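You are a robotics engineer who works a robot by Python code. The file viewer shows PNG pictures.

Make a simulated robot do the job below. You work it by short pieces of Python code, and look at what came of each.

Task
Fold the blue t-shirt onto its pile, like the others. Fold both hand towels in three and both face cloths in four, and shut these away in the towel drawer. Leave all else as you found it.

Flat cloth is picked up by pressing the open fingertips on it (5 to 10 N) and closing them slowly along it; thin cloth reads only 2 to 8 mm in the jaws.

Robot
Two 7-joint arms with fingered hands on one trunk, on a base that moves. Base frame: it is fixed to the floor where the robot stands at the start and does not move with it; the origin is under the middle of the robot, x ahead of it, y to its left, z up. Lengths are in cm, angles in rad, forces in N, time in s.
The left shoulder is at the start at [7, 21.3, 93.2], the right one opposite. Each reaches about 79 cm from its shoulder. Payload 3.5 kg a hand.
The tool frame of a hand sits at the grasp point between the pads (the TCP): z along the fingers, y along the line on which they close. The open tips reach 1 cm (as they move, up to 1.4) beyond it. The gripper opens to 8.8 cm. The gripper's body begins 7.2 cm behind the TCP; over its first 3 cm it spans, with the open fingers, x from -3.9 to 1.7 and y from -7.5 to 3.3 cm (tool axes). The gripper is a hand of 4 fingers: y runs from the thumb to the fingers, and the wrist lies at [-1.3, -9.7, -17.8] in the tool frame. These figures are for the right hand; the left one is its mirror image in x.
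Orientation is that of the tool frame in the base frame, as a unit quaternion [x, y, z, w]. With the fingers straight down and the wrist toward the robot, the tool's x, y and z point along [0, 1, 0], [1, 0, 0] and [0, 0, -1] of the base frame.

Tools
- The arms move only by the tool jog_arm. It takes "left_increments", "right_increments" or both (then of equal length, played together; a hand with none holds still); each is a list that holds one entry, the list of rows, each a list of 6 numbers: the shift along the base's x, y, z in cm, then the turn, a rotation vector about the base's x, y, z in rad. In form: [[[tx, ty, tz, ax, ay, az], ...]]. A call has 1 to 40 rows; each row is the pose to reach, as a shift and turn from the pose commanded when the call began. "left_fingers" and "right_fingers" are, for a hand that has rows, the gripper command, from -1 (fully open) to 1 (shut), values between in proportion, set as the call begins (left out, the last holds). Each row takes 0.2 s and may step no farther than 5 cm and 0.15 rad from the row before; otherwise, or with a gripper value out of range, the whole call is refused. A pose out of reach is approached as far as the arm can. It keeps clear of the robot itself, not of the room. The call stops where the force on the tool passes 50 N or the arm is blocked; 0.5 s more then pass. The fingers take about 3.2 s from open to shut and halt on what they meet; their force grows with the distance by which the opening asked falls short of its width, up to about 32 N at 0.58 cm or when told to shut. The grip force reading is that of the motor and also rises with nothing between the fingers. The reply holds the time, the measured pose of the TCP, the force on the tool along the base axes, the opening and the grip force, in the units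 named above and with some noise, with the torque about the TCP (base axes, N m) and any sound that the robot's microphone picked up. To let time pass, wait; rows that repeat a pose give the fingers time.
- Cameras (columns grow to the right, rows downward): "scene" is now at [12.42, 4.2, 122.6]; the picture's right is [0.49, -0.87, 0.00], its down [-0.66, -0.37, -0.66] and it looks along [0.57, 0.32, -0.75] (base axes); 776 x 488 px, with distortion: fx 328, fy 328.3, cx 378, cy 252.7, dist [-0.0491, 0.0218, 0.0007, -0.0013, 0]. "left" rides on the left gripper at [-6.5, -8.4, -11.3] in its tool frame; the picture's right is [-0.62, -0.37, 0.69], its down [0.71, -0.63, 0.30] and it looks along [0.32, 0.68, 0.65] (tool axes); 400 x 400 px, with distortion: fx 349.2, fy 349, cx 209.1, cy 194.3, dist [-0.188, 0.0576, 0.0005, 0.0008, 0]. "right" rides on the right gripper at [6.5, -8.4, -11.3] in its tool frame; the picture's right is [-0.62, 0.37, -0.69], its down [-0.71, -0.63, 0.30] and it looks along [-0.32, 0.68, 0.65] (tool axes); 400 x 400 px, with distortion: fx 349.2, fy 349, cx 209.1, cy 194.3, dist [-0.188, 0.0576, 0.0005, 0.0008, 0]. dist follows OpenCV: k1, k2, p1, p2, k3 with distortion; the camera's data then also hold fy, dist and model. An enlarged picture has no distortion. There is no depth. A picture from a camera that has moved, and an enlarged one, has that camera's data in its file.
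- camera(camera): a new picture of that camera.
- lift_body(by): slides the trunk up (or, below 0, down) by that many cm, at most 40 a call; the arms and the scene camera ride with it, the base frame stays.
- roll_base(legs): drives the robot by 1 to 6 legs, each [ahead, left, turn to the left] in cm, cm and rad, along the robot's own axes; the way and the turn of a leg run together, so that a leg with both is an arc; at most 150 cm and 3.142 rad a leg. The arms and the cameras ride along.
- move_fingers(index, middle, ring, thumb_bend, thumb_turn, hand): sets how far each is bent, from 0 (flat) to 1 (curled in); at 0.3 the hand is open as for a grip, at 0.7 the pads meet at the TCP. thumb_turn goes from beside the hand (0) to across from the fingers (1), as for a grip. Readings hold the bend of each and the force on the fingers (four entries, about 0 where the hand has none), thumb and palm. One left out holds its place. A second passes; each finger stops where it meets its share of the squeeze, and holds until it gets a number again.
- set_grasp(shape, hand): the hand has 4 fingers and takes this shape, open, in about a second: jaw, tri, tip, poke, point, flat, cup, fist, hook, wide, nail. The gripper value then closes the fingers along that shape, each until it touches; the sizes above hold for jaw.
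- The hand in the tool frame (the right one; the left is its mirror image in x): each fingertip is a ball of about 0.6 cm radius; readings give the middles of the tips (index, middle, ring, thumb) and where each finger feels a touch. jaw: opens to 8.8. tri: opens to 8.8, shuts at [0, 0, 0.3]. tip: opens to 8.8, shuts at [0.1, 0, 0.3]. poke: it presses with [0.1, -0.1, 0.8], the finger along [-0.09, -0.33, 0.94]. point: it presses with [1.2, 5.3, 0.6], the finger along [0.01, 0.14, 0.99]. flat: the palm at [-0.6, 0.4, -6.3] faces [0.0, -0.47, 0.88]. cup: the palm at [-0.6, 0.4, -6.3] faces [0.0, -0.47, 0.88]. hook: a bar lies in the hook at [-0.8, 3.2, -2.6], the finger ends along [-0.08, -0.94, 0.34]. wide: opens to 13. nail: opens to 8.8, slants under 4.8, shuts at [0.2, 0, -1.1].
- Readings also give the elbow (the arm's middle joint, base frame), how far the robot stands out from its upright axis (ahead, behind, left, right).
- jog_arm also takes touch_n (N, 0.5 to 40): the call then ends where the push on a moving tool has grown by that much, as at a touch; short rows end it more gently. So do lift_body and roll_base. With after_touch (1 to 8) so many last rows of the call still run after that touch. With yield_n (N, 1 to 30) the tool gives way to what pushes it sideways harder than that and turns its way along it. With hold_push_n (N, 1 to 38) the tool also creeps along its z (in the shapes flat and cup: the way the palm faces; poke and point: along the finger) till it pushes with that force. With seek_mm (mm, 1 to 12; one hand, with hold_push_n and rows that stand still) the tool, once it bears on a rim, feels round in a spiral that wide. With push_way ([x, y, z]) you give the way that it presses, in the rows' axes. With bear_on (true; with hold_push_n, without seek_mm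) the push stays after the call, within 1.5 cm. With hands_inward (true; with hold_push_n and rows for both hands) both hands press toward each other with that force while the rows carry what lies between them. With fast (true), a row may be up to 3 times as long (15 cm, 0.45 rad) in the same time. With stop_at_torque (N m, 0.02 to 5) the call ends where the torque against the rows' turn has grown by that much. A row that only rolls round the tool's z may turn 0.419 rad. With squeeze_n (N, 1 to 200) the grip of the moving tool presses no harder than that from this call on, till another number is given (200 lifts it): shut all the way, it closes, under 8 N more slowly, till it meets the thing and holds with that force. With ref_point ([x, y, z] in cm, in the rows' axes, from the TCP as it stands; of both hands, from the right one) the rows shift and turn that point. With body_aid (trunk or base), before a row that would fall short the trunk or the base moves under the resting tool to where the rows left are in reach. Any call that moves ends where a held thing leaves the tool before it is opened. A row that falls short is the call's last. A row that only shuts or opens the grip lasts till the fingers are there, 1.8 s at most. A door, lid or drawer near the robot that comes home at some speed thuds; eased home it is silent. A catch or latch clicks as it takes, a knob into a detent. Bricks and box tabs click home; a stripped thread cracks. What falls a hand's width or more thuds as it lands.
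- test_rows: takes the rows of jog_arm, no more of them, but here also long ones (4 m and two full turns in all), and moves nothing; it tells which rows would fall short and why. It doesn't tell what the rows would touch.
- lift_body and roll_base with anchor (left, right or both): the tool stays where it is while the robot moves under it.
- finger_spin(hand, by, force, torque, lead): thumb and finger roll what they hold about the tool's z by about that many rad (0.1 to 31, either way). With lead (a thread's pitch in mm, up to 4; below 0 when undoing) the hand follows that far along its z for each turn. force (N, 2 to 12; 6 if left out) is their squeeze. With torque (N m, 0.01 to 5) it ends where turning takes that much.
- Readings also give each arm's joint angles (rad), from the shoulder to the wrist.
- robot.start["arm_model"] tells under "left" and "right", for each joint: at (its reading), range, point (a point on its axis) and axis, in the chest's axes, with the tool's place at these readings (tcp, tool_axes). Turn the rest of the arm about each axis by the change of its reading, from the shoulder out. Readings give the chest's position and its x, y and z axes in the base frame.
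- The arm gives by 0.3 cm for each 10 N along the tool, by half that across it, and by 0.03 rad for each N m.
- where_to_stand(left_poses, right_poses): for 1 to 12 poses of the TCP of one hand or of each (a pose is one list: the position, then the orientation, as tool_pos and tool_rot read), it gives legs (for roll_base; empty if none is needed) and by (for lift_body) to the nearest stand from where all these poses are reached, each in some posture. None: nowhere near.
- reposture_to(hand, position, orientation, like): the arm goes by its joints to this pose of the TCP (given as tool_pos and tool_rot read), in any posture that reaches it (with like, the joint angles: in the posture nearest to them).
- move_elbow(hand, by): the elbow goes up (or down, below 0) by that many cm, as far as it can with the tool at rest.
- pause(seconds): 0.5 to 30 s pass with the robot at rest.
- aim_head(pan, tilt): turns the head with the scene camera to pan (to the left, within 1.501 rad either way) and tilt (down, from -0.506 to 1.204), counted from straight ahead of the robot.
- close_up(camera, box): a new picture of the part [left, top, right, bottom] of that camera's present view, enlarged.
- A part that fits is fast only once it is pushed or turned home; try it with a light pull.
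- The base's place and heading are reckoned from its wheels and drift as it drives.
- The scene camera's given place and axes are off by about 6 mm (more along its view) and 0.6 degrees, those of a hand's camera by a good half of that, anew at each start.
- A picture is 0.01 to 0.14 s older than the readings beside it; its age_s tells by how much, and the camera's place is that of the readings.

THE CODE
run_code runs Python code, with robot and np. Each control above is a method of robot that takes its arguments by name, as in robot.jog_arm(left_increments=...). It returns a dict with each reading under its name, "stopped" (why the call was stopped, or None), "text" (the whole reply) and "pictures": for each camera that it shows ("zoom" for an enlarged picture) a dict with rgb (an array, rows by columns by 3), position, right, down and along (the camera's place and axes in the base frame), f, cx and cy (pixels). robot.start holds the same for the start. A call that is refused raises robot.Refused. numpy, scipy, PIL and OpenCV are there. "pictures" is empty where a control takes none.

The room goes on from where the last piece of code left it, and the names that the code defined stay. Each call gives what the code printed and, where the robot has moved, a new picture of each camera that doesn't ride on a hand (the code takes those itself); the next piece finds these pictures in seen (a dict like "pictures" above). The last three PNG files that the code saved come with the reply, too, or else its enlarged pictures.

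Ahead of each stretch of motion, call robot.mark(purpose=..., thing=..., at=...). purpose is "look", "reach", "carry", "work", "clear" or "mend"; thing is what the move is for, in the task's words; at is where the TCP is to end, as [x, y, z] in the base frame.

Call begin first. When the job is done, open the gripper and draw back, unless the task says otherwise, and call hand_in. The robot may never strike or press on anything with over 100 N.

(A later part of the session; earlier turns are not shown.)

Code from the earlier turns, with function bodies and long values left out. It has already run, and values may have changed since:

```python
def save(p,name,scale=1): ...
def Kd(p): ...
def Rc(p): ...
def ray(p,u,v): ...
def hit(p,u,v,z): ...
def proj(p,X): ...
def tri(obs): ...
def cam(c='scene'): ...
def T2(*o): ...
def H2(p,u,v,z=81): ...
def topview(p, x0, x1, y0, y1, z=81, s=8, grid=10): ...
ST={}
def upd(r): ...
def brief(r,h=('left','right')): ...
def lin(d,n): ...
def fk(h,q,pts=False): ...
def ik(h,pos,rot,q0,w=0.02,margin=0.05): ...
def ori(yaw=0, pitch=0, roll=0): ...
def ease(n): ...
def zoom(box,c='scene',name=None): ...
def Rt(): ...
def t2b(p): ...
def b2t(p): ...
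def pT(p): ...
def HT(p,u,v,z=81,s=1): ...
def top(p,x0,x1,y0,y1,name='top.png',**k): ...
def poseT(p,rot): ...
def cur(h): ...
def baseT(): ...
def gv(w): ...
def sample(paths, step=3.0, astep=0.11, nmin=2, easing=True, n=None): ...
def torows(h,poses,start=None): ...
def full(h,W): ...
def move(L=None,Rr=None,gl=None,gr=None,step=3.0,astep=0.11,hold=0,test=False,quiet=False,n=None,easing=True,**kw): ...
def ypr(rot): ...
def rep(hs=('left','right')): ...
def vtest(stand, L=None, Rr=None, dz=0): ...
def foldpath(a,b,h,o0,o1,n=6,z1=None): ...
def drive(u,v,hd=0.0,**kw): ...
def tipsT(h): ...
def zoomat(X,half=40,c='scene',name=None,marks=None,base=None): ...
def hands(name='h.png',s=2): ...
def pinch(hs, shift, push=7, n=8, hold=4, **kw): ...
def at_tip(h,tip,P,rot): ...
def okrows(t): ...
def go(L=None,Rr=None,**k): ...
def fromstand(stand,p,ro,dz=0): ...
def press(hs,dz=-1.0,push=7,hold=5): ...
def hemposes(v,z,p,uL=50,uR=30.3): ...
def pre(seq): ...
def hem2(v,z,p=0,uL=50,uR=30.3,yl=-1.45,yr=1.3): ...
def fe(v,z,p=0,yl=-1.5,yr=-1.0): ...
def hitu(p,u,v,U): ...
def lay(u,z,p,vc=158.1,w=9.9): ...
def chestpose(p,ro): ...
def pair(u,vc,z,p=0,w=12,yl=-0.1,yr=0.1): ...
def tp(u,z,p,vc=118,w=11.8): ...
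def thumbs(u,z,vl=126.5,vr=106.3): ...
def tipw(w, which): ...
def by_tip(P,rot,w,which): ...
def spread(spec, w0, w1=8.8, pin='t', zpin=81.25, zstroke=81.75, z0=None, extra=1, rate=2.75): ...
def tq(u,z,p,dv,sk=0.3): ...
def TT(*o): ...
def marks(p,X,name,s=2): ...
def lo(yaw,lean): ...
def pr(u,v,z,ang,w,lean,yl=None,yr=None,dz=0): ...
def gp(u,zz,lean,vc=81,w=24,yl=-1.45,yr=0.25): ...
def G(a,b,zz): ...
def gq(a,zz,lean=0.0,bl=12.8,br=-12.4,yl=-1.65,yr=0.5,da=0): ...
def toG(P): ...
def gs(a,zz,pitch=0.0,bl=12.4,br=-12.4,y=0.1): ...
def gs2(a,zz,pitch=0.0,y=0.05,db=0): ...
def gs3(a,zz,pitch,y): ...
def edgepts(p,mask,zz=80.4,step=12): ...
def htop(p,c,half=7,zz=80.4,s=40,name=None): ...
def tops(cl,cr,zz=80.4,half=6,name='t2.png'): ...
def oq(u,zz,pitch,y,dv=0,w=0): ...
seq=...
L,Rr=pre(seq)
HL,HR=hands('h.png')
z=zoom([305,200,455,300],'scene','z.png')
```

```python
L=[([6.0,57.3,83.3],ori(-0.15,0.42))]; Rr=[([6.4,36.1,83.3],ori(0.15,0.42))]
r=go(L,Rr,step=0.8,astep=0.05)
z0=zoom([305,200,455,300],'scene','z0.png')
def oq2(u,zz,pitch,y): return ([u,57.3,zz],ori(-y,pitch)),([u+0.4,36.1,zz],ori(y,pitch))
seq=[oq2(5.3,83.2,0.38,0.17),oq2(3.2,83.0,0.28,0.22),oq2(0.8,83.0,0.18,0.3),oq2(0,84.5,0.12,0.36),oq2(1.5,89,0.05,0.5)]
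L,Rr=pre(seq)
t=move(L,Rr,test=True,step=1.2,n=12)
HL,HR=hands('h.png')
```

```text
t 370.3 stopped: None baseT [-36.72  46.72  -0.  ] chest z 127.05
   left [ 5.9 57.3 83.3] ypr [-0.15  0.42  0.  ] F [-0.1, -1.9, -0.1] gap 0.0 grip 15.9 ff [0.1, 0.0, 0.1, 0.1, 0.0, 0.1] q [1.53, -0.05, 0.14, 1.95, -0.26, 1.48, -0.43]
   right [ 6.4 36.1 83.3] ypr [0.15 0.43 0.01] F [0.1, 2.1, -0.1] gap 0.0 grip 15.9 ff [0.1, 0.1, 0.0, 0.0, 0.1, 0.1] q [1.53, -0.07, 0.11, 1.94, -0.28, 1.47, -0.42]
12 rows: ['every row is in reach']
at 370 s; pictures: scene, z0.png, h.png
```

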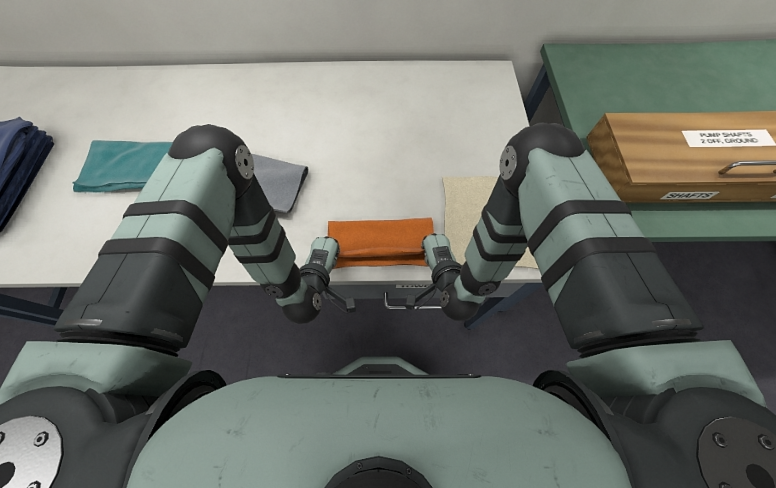

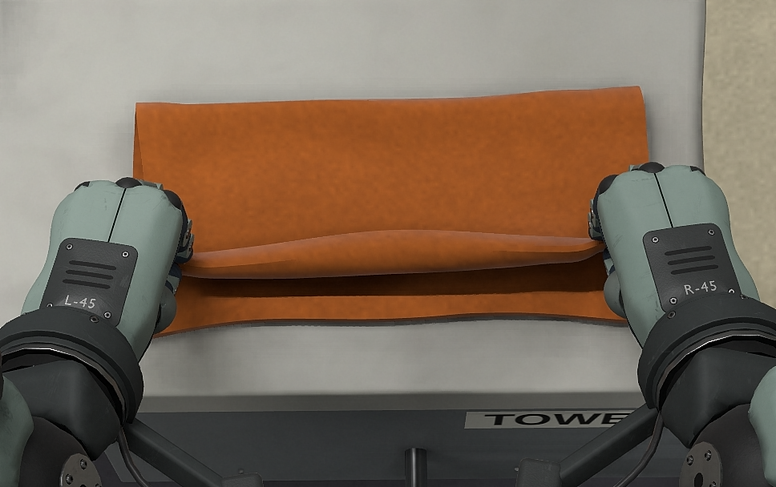

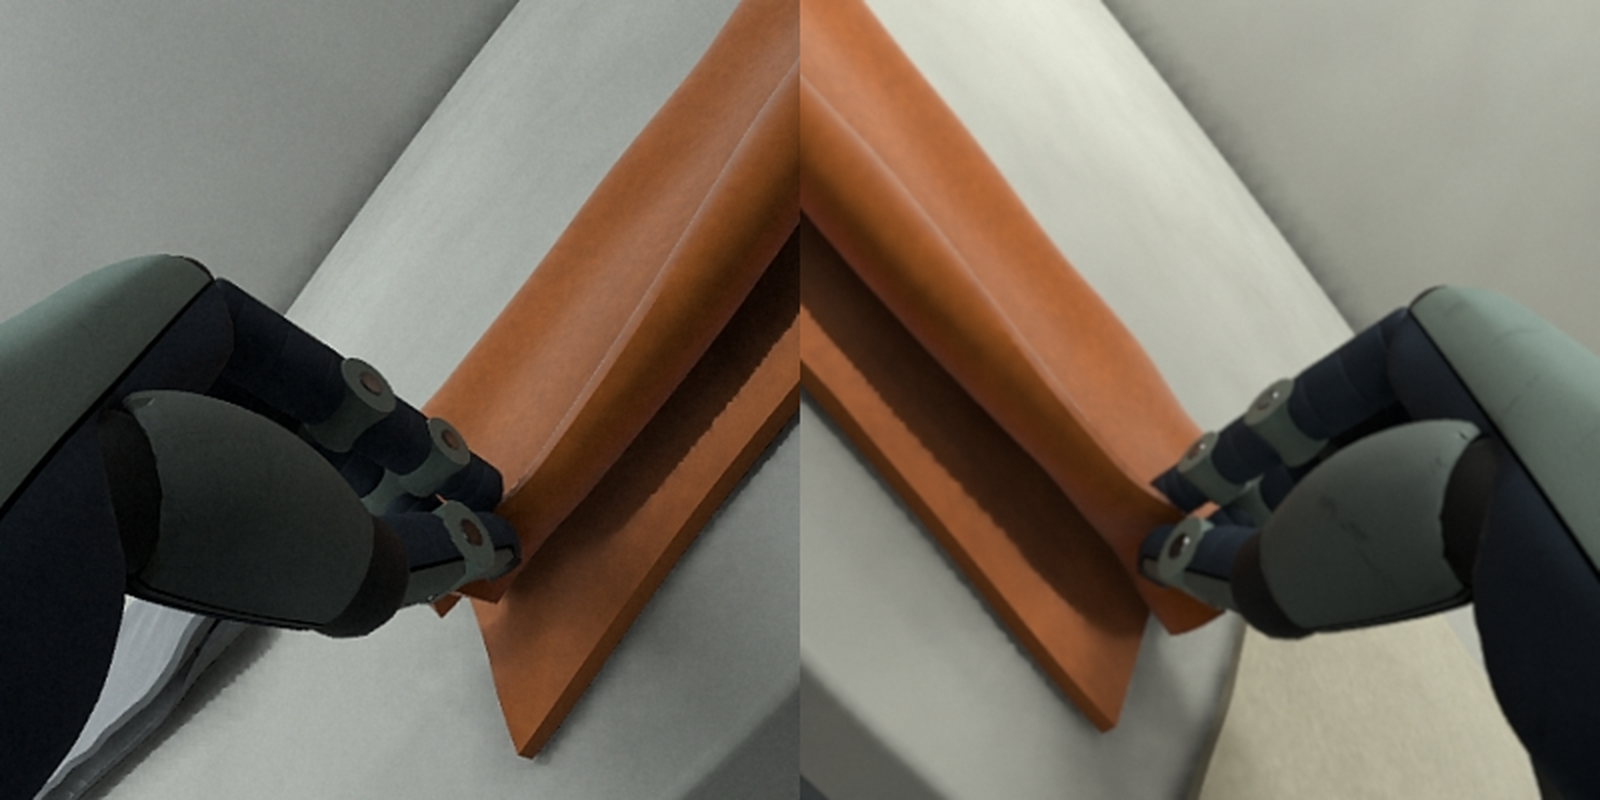

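```python
robot.mark(purpose='clear',thing='orange face cloth',at=list(t2b(L[-1][0])))
r=move(L,Rr,gl=gv(3.0),gr=gv(3.0),step=1.2,n=12)
HL,HR=hands('h.png')
z=zoom([305,200,455,300],'scene','z.png')
```

```text
t 373.2 stopped: None baseT [-36.72  46.72  -0.  ] chest z 127.22
   left [ 1.5 57.3 89.1] ypr [-0.5   0.05  0.  ] F [0.2, -0.1, 0.0] gap 3.02 grip 0.0 ff [0.1, 0.1, 0.1, 0.1, 0.0, 0.0] q [1.92, -0.15, -0.04, 2.23, -0.52, 0.93, -0.66]
   right [ 1.9 36.1 89.1] ypr [ 0.49  0.05 -0.  ] F [0.2, 0.1, -0.1] gap 3.09 grip 0.1 ff [0.0, 0.1, 0.0, 0.1, 0.0, 0.0] q [1.92, -0.13, -0.04, 2.22, -0.51, 0.92, -0.67]
at 373 s; pictures: scene, h.png, z.png
```

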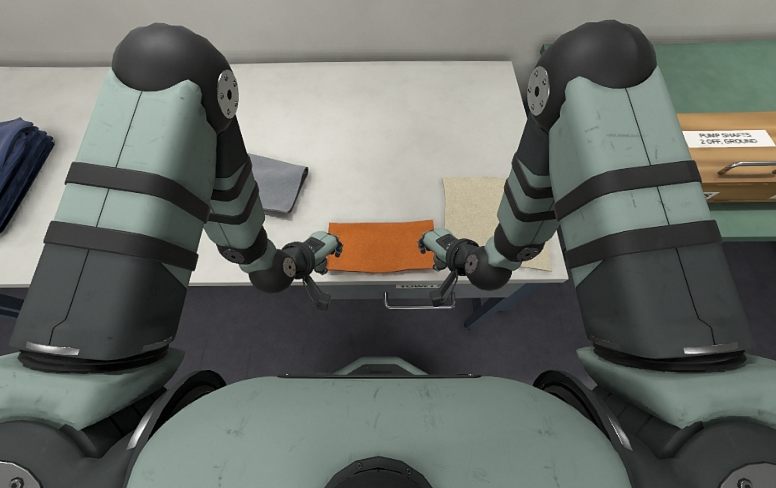

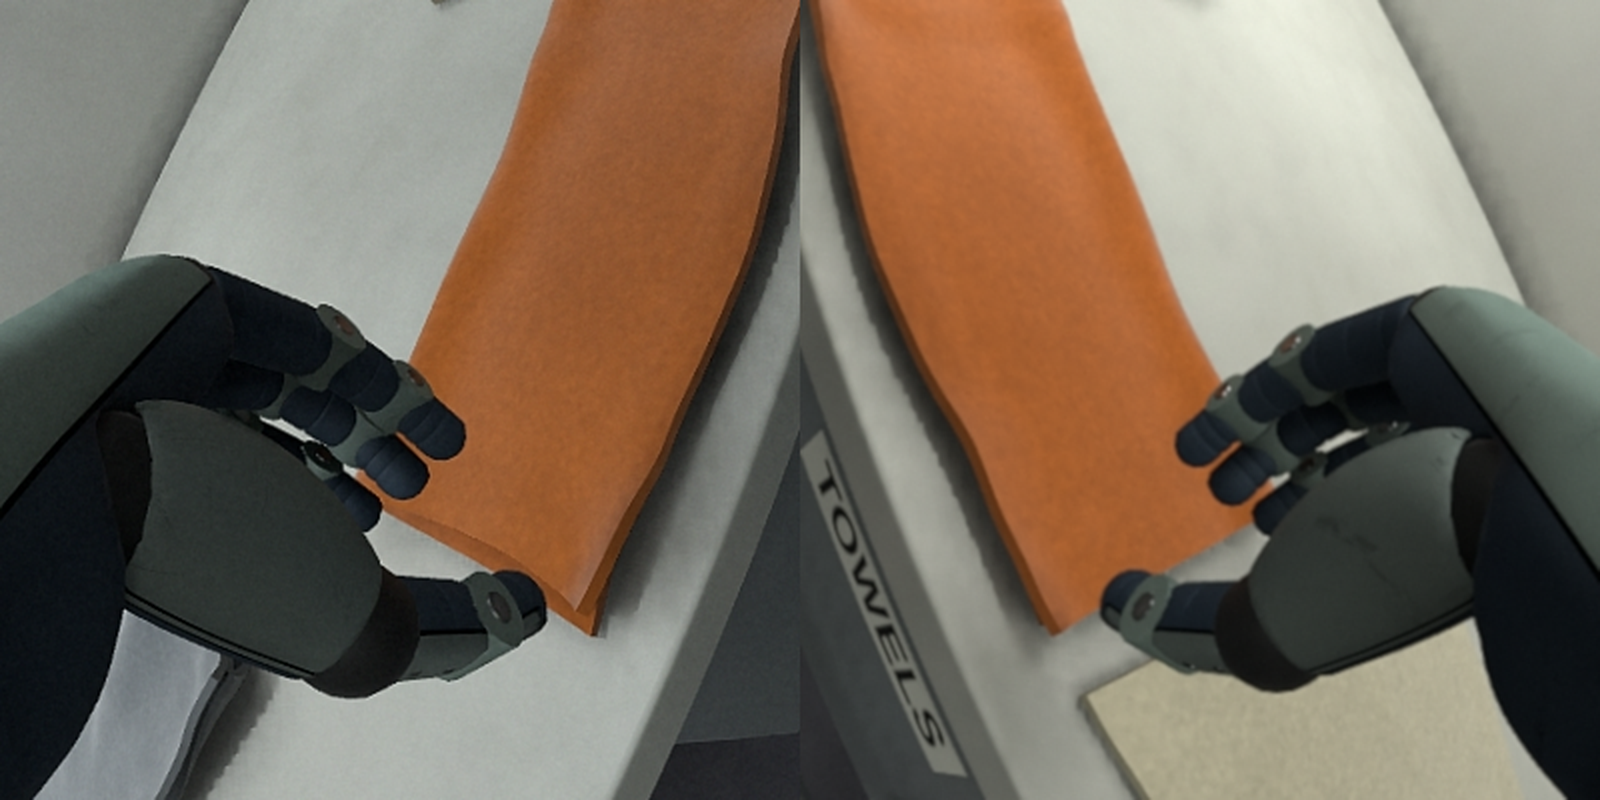

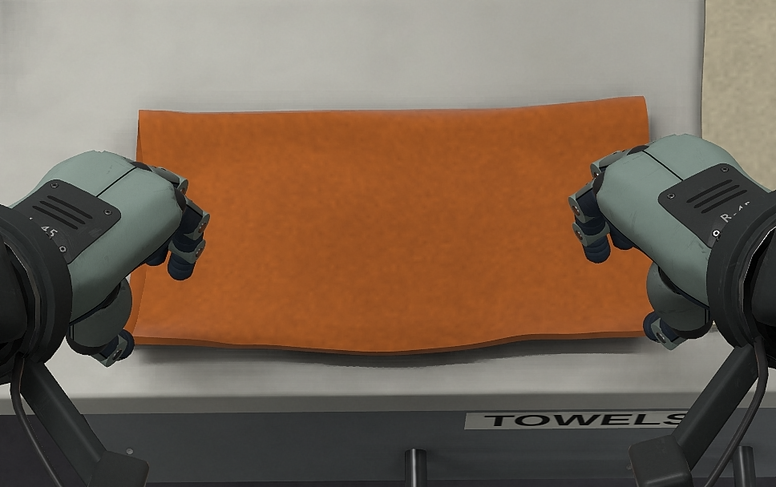

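```python
print('L low',[HT(HL,*p,80.1,2).tolist() for p in [(593,635),(545,605),(440,545),(390,515)]],'top',[HT(HL,*p,81.1,2).tolist() for p in [(577,607),(500,552),(420,520)]])
print('R top',[HT(HR,*p,81.1,2).tolist() for p in [(253,630),(300,600),(400,545),(450,517)]])
print('scene',[HT(z,*p,81).tolist() for p in [(139,111),(135,338),(644,97),(645,332),(390,348),(390,110)]])
Y=np.pi/2
Rr=[([7,48,89],ori(1.1,0)),([9.5,58,84.5],ori(Y,-0.17)),([9.5,58,81.3],ori(Y,-0.17)),([9.5,52,90],ori(Y,0.05)),([9.5,42,89],ori(Y,0.3)),([9.5,36,84],ori(Y,0.5)),([9.5,31,84],ori(Y,0.3))]
L=[([2,68,91],ori(-0.5,0.05))]+[([3,76,93],ori(-0.5,0.05))]*6
print(vtest(tuple(baseT()),L,Rr))
```

```text
L low [[2.5, 59.7, 80.1], [4.7, 59.7, 80.1], [10.5, 59.7, 80.1], [14.1, 59.7, 80.1]] top [[2.8, 59.0, 81.1], [6.6, 58.7, 81.1], [11.1, 59.1, 81.1]]
R top [[2.6, 33.8, 81.1], [4.7, 33.9, 81.1], [9.9, 33.7, 81.1], [13.3, 33.6, 81.1]]
scene [[15.8, 59.4, 81.0], [3.0, 58.8, 81.0], [16.6, 32.8, 81.0], [3.3, 33.6, 81.0], [2.5, 46.2, 81.0], [15.9, 46.2, 81.0]]
['every row is in reach']
at 373 s; pictures: scene
```

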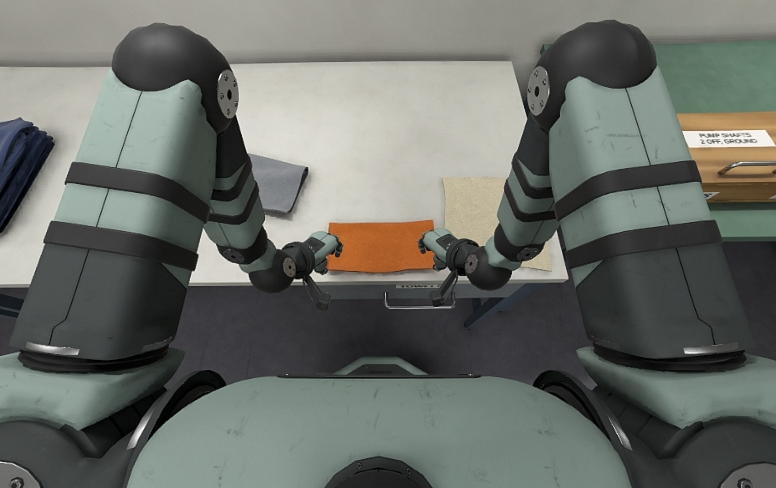

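```python
robot.mark(purpose='reach',thing='orange face cloth, left end',at=list(t2b([8.9,58.1,81.4])))
L=[([2,67,91],ori(-0.45,0.05)),([4,76,93],ori(-0.35,0.05))]
Rr=[([6,47,89],ori(1.05,0)),([8.9,57.6,84.8],ori(Y,-0.16))]
r=go(L,Rr,gr=gv(3.6),step=3.0,astep=0.13)
HL,HR=hands('h.png')
print(tipsT('right').round(1))
tops(None,cur('right')[0][:2],zz=80.6,half=8)
```

```text
t 376.6 stopped: None baseT [-36.72  46.72  -0.  ] chest z 127.02
   left [ 4.1 76.  92.9] ypr [-0.35  0.05 -0.  ] F [-0.2, -0.2, 0.0] gap 3.02 grip 0.0 ff [0.0, 0.0, 0.1, 0.0, 0.0, 0.0] q [2.03, 0.29, -0.53, 2.17, -0.96, 0.52, -1.08]
   right [ 9.  57.7 84.8] ypr [ 1.58 -0.16  0.01] F [0.0, 0.2, -0.1] gap 3.55 grip 0.0 ff [0.1, 0.0, 0.0, 0.0, 0.0, 0.1] q [1.64, -0.3, 0.46, 1.16, -0.03, -0.34, -1.27]
[[ 8.4 60.  84.1]
 [ 9.8 59.9 84. ]
 [11.3 60.1 84.4]
 [ 8.9 55.3 85. ]]
at 377 s; pictures: scene, h.png, t2.png
```

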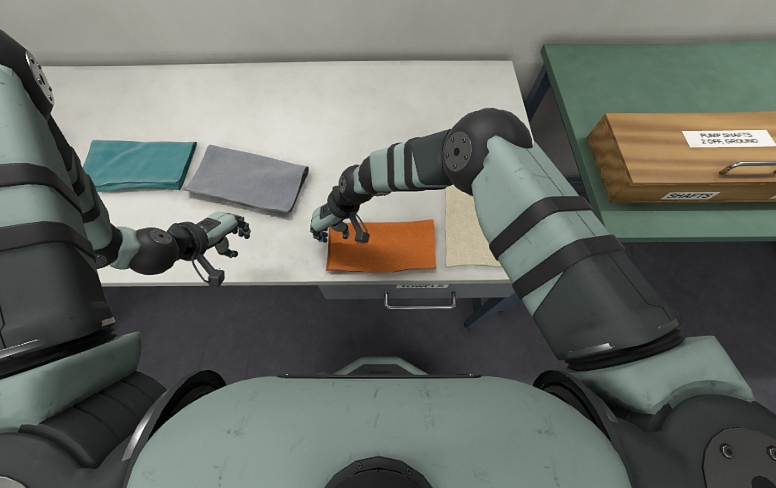

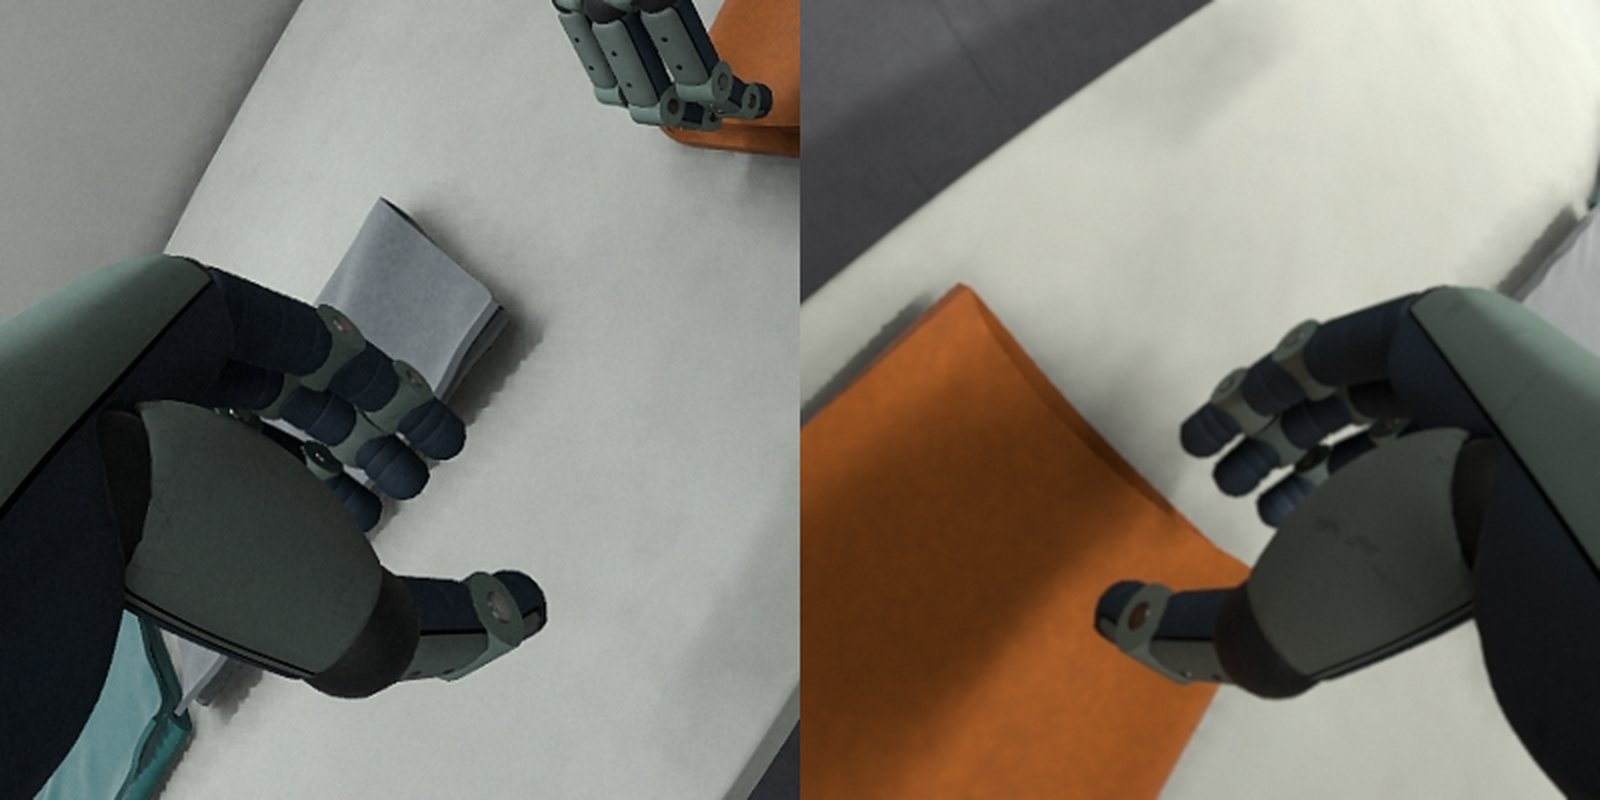

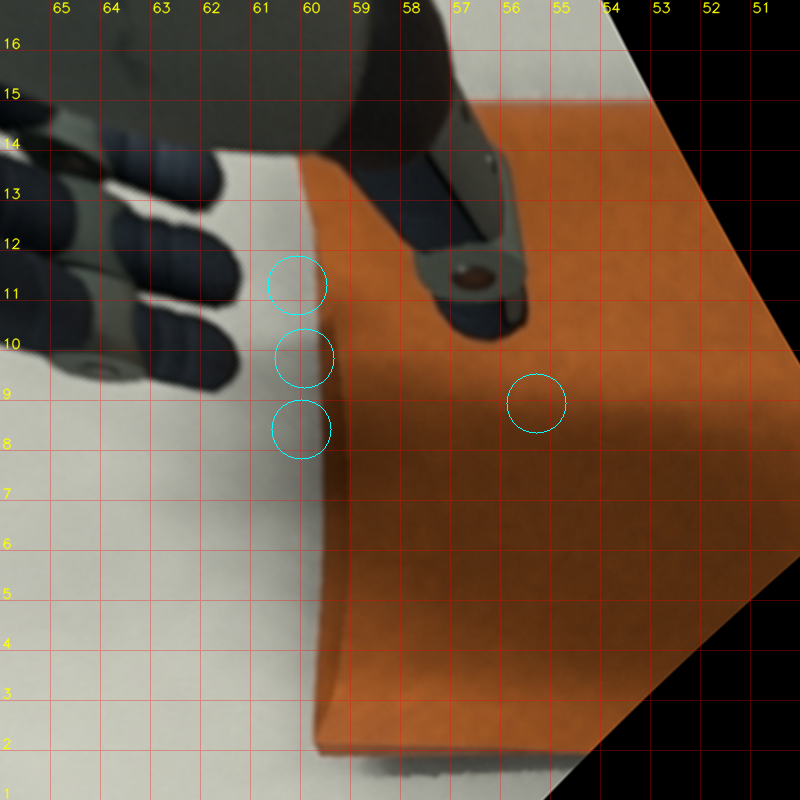

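```python
r=go(Rr=[([8.4,58.15,82.3],ori(Y,-0.16))],step=1.3)
press(['right'],dz=-0.7,push=7,hold=4)
print(tipsT('right').round(1))
HL0,HR0=hands('h1.png')
pinch(['right'],{'right':(0,-1.0)},push=6.5,n=7,hold=5,squeeze_n=18)
print(ST['right_fingertips'])
HL,HR=hands('h.png')
zl=zoom([260,0,400,140],'left','zl.png')
```

```text
t 378.3 stopped: None baseT [-36.72  46.72  -0.  ] chest z 127.13
   right [ 8.4 58.1 82.3] ypr [ 1.58 -0.16 -0.  ] F [0.1, 0.2, -0.1] gap 3.55 grip 0.1 ff [0.0, 0.1, 0.1, 0.1, 0.0, 0.0] q [1.55, -0.3, 0.48, 1.09, 0.03, -0.32, -1.33]
t 379.8 stopped: None baseT [-36.73  46.72  -0.  ] chest z 127.1
   right [ 8.3 58.2 81.3] ypr [ 1.57 -0.15 -0.  ] F [-1.2, 0.5, 7.6] gap 3.58 grip 0.1 ff [6.9, 0.0, 0.1, 0.1, 0.0, 0.1] q [1.51, -0.3, 0.47, 1.05, 0.01, -0.32, -1.34]
  >> left_mean force: [-0.16, -0.19, -0.12]
  >> right_mean force: [-0.81, 0.7, 8.07]
  >> right_touch: [[0.8, 2.41, 0.99], -, -, -]
[[ 7.8 60.4 80.7]
 [ 9.2 60.4 80.6]
 [10.6 60.5 81. ]
 [ 8.3 55.6 81.6]]
t 382.7 stopped: None baseT [-36.72  46.72  -0.  ] chest z 127.15
   right [ 8.4 57.1 81.2] ypr [ 1.57 -0.16 -0.01] F [0.3, 0.7, 7.3] gap 0.0 grip 18.3 ff [0.0, 0.0, 0.0, 0.0, 0.0, 0.0] q [1.52, -0.28, 0.46, 1.09, 0.0, -0.3, -1.34]
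  >> left_mean force: [-0.29, -0.12, -0.12]
  >> right_mean force: [-0.18, 0.84, 6.25]
[[0.49, 0.29, 0.29], [-0.88, 0.11, 0.58], [-2.28, -0.01, 0.0], [-0.02, -1.32, 0.23]]
at 383 s; pictures: scene, h1.png, h.png, zl.png
```

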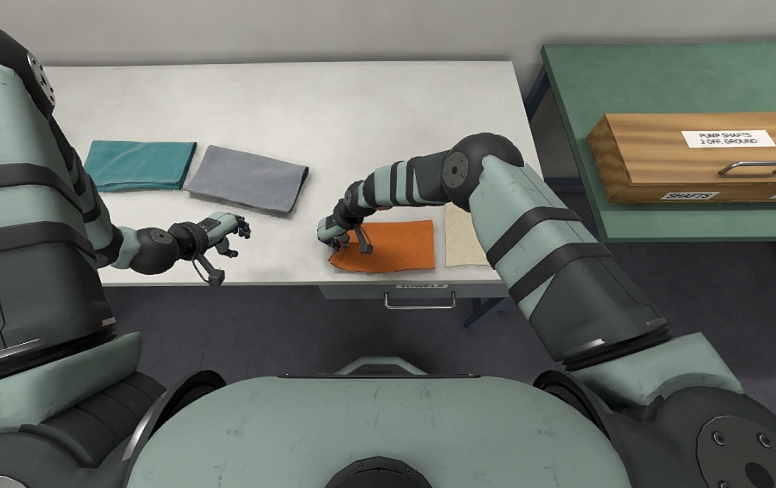

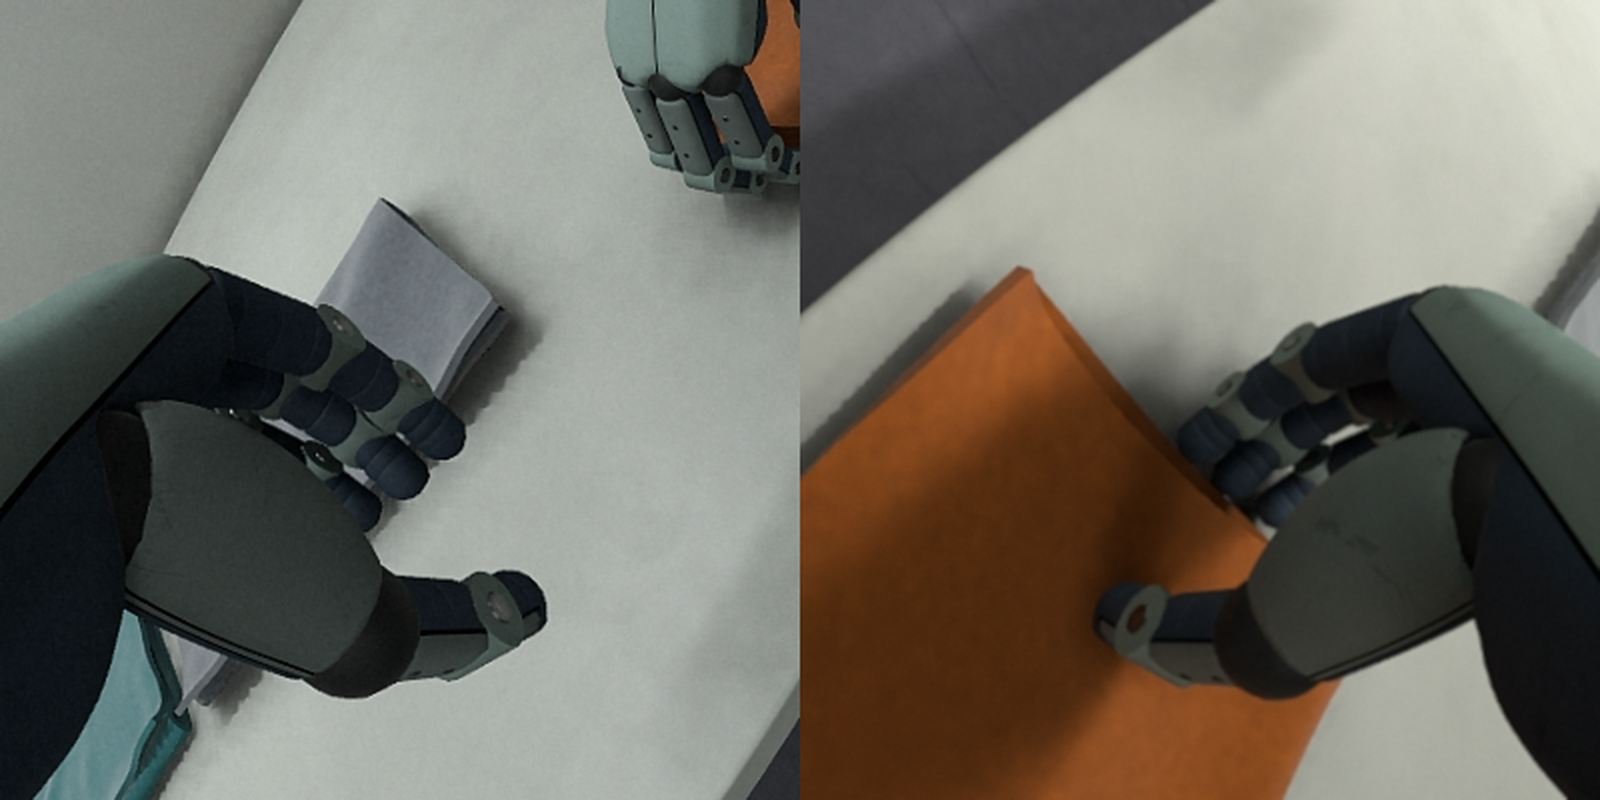

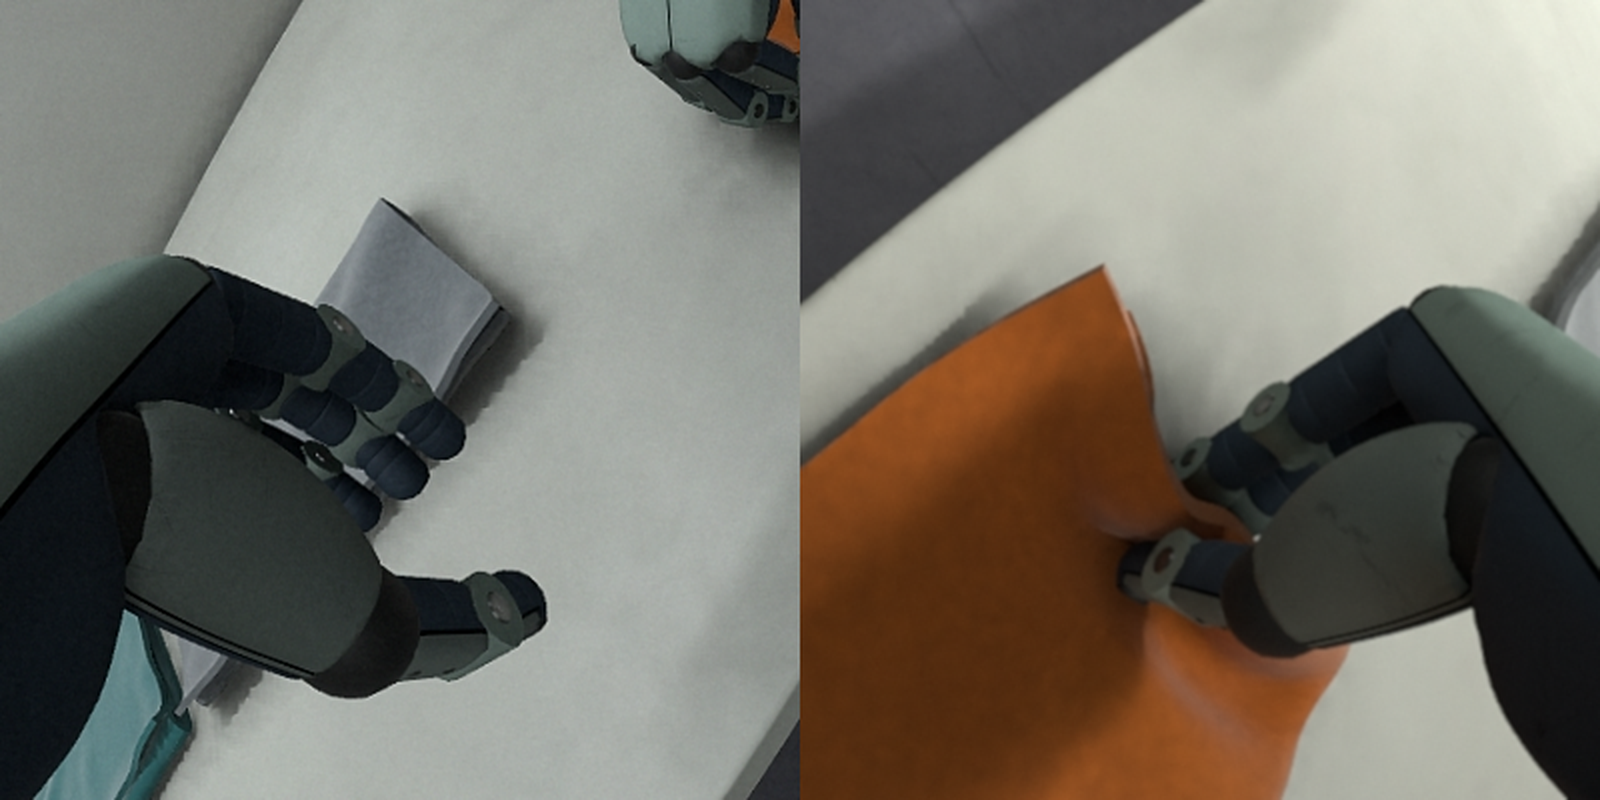

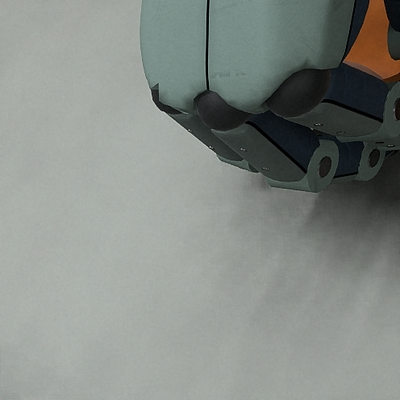

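```python
Rr=[([8.5,56.2,84],ori(Y,-0.1)),([8.6,53.5,87.6],ori(Y,0.05)),([8.7,49.5,89.8],ori(Y,0.2)),([8.8,45,90],ori(Y,0.36)),([8.9,41,88.3],ori(Y,0.5)),([9.0,38.5,85.6],ori(Y,0.6))]
robot.mark(purpose='work',thing='orange face cloth, second fold',at=list(t2b(Rr[-1][0])))
r=go(Rr=Rr,step=1.8)
print(ST['right_fingertips'])
HL,HR=hands('h.png')
z=zoom([335,195,485,295],'scene','z.png')
```

```text
t 387.2 stopped: None baseT [-36.72  46.72  -0.  ] chest z 127.13
   right [ 8.9 38.4 85.3] ypr [1.57 0.6  0.  ] F [0.3, -0.5, 0.0] gap 0.0 grip 18.1 ff [0.0, 0.0, 0.1, 0.0, 0.0, 0.0] q [1.24, 0.5, 0.59, 1.07, -0.87, -0.74, -1.64]
[[0.57, 0.25, 0.43], [-0.91, 0.29, 0.57], [-2.28, -0.01, 0.0], [-0.14, -1.1, 0.27]]
at 387 s; pictures: scene, h.png, z.png
```

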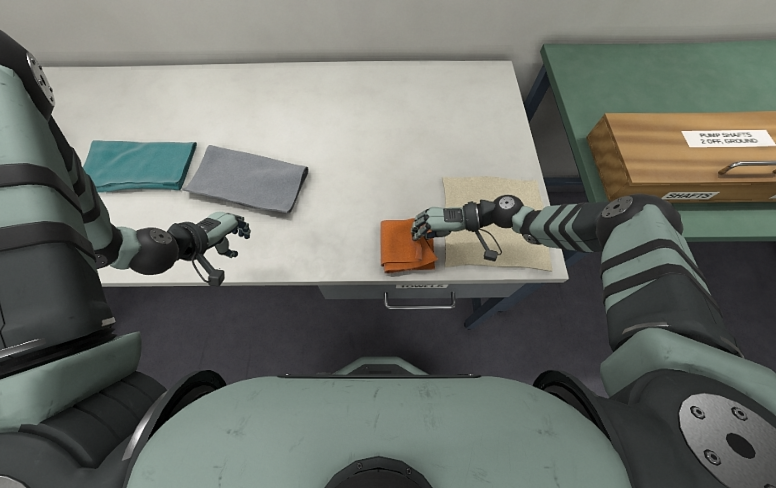

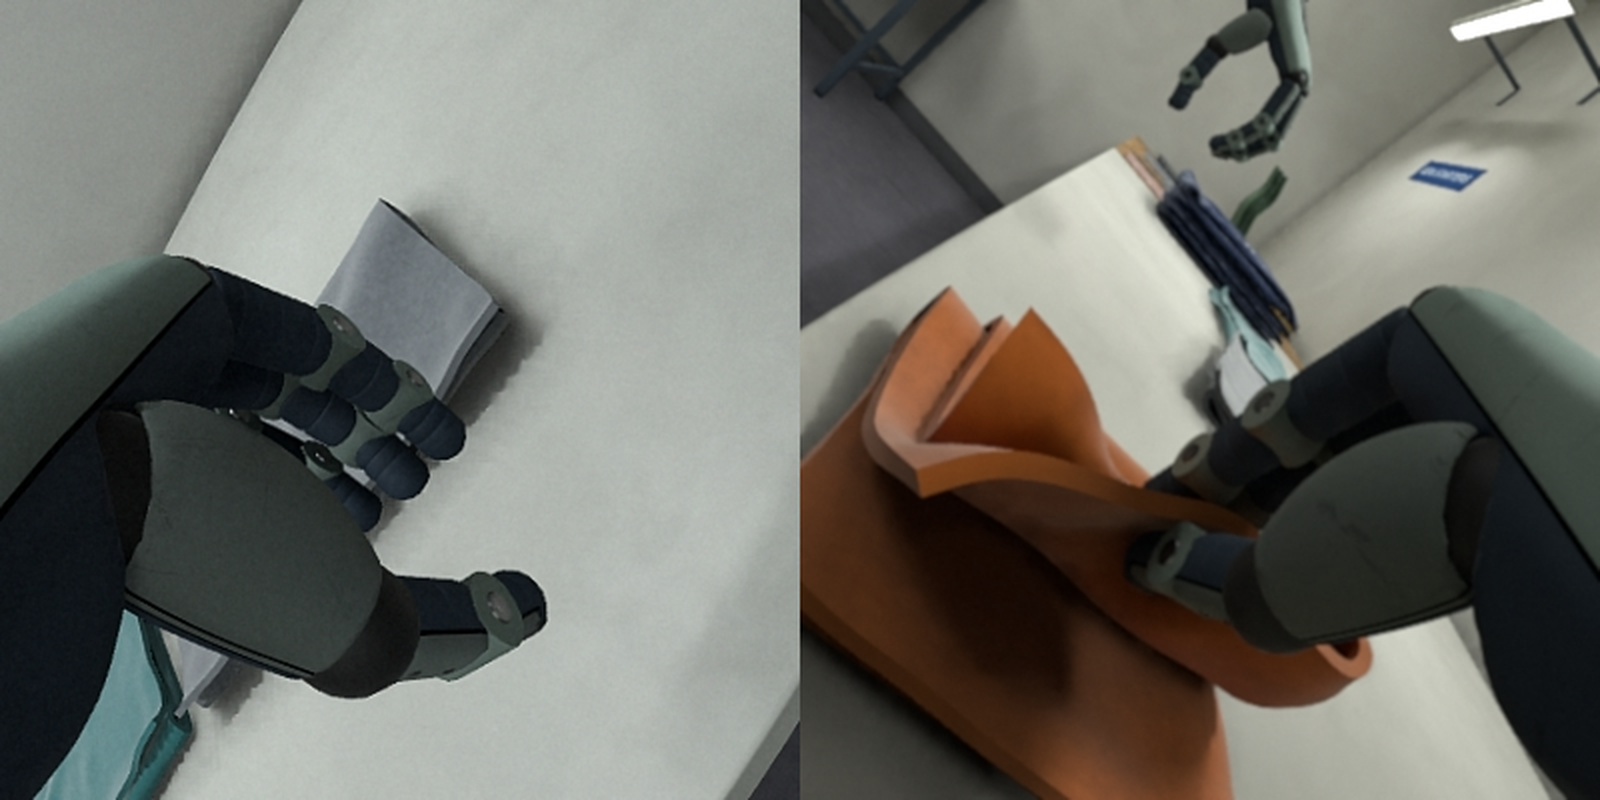

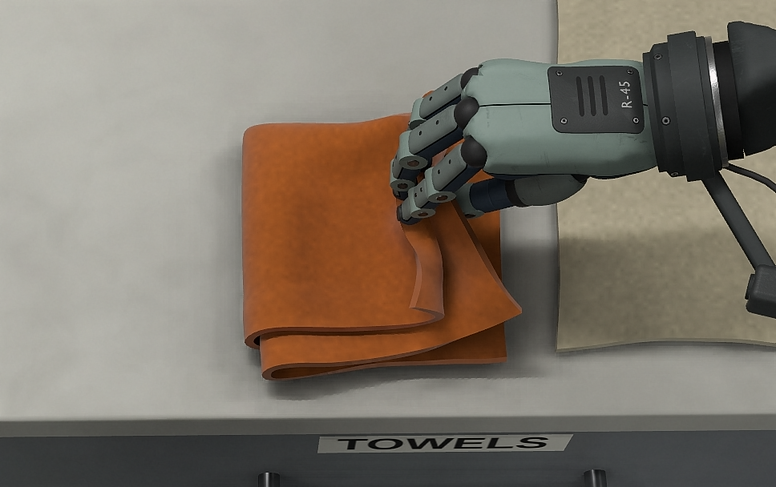

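```python
print([HT(z,*p,82).tolist() for p in [(243,135),(245,335),(262,372)]],[HT(z,*p,80.8).tolist() for p in [(507,360),(500,220)]],[HT(z,*p,84).tolist() for p in [(412,305),(442,315),(521,313)]])
r=go(Rr=[([8.7,36.9,84.3],ori(Y,0.7))],step=0.9,astep=0.05)
z0=zoom([335,195,485,295],'scene','z0.png')
Rr=[([8.5,36.3,84.2],ori(Y,0.62)),([7.4,34.3,83.9],ori(Y,0.35)),([6.2,32.0,83.7],ori(Y,0.15)),([5.6,30.2,83.9],ori(Y-0.1,0.1)),([6,28.5,88],ori(Y-0.35,0.05))]
t=move(Rr=Rr,test=True,step=1.2,n=13)
HL,HR=hands('h.png')
```

```text
[[15.3, 46.2, 82.0], [4.1, 46.2, 82.0], [2.1, 45.3, 82.0]] [[3.2, 33.2, 80.8], [10.9, 33.0, 80.8]] [[4.8, 38.1, 84.0], [4.3, 36.7, 84.0], [4.4, 32.9, 84.0]]
t 388.2 stopped: None baseT [-36.72  46.72  -0.  ] chest z 127.13
   right [ 8.8 36.9 84.3] ypr [ 1.57  0.69 -0.  ] F [0.2, -0.3, 0.0] gap 0.0 grip 17.6 ff [0.0, 0.0, 0.1, 0.0, 0.0, 0.0] q [1.04, 0.52, 0.8, 0.86, -0.95, -0.93, -1.59]
13 rows: ['every row is in reach']
at 388 s; pictures: scene, z0.png, h.png
```

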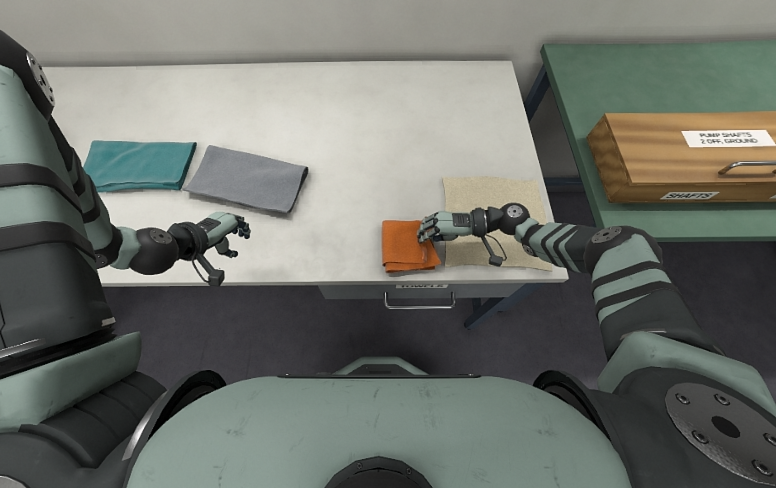

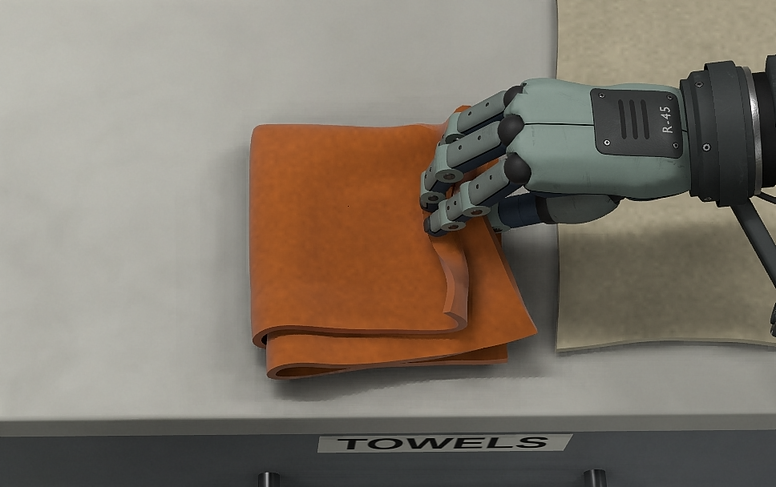

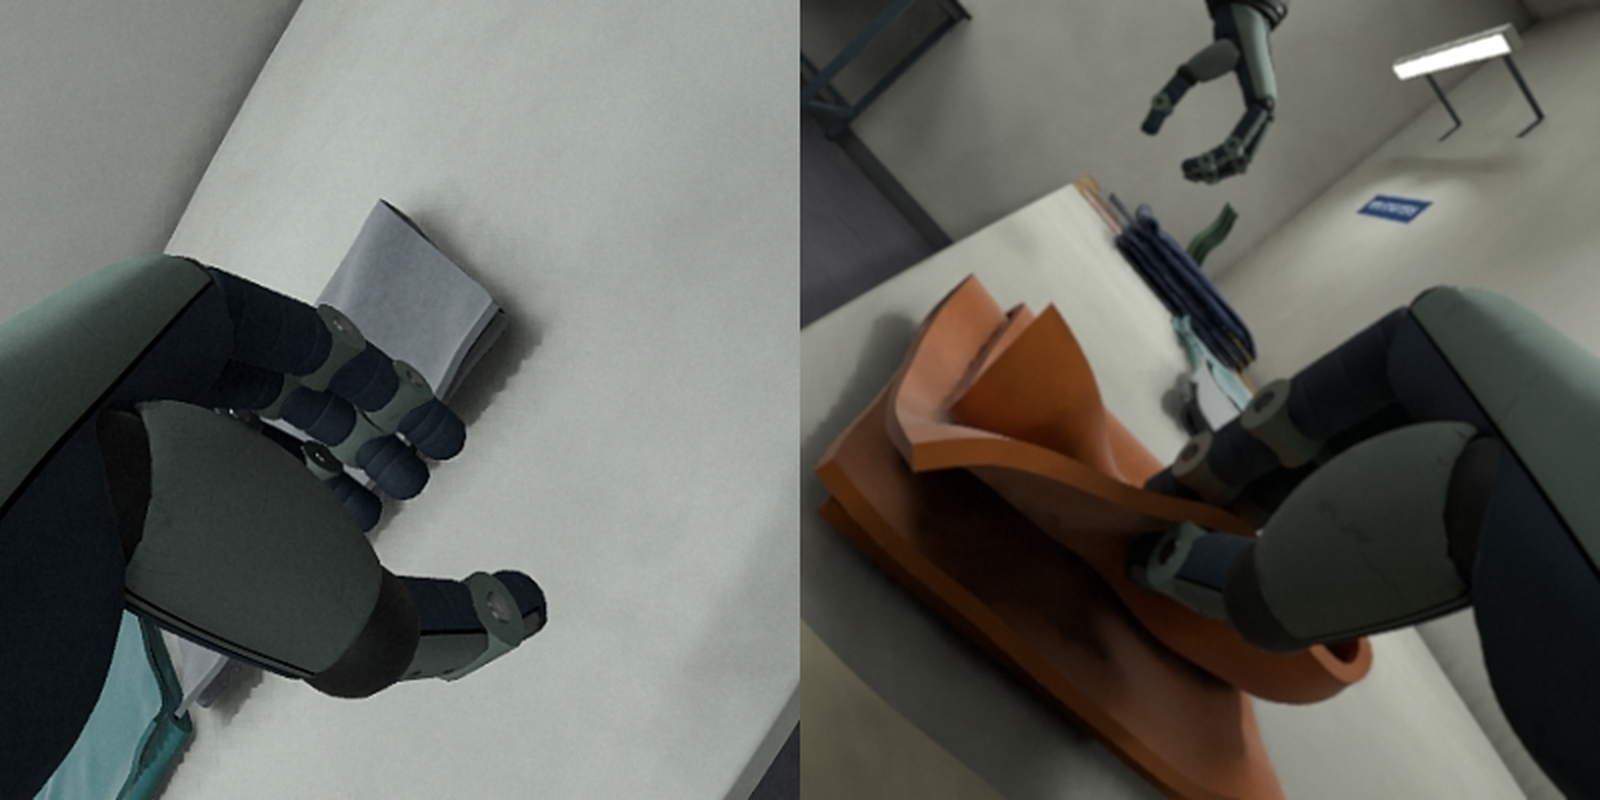

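```python
robot.mark(purpose='clear',thing='orange face cloth',at=list(t2b([6,28.5,88])))
Rr=[([8.7,37.6,84.4],ori(Y,0.62)),([8.3,37.0,84.3],ori(Y,0.48)),([7.2,34.5,84.0],ori(Y,0.3)),([6.2,32.0,83.8],ori(Y,0.15)),([5.6,30.2,84.0],ori(Y-0.1,0.1)),([6,28.5,88],ori(Y-0.35,0.05))]
r=go(Rr=Rr,gr=gv(3.0),step=1.2,n=15)
HL,HR=hands('h.png')
z=zoom([335,195,485,295],'scene','z.png')
```

```text
t 391.7 stopped: None baseT [-36.72  46.72  -0.  ] chest z 127.23
   right [ 5.9 28.6 88. ] ypr [ 1.22  0.05 -0.01] F [0.1, -0.1, -0.2] gap 2.96 grip 0.0 ff [0.0, 0.0, 0.1, 0.1, 0.0, 0.0] q [1.88, 0.52, 0.09, 1.83, -0.45, -0.09, -1.67]
at 392 s; pictures: scene, h.png, z.png
```

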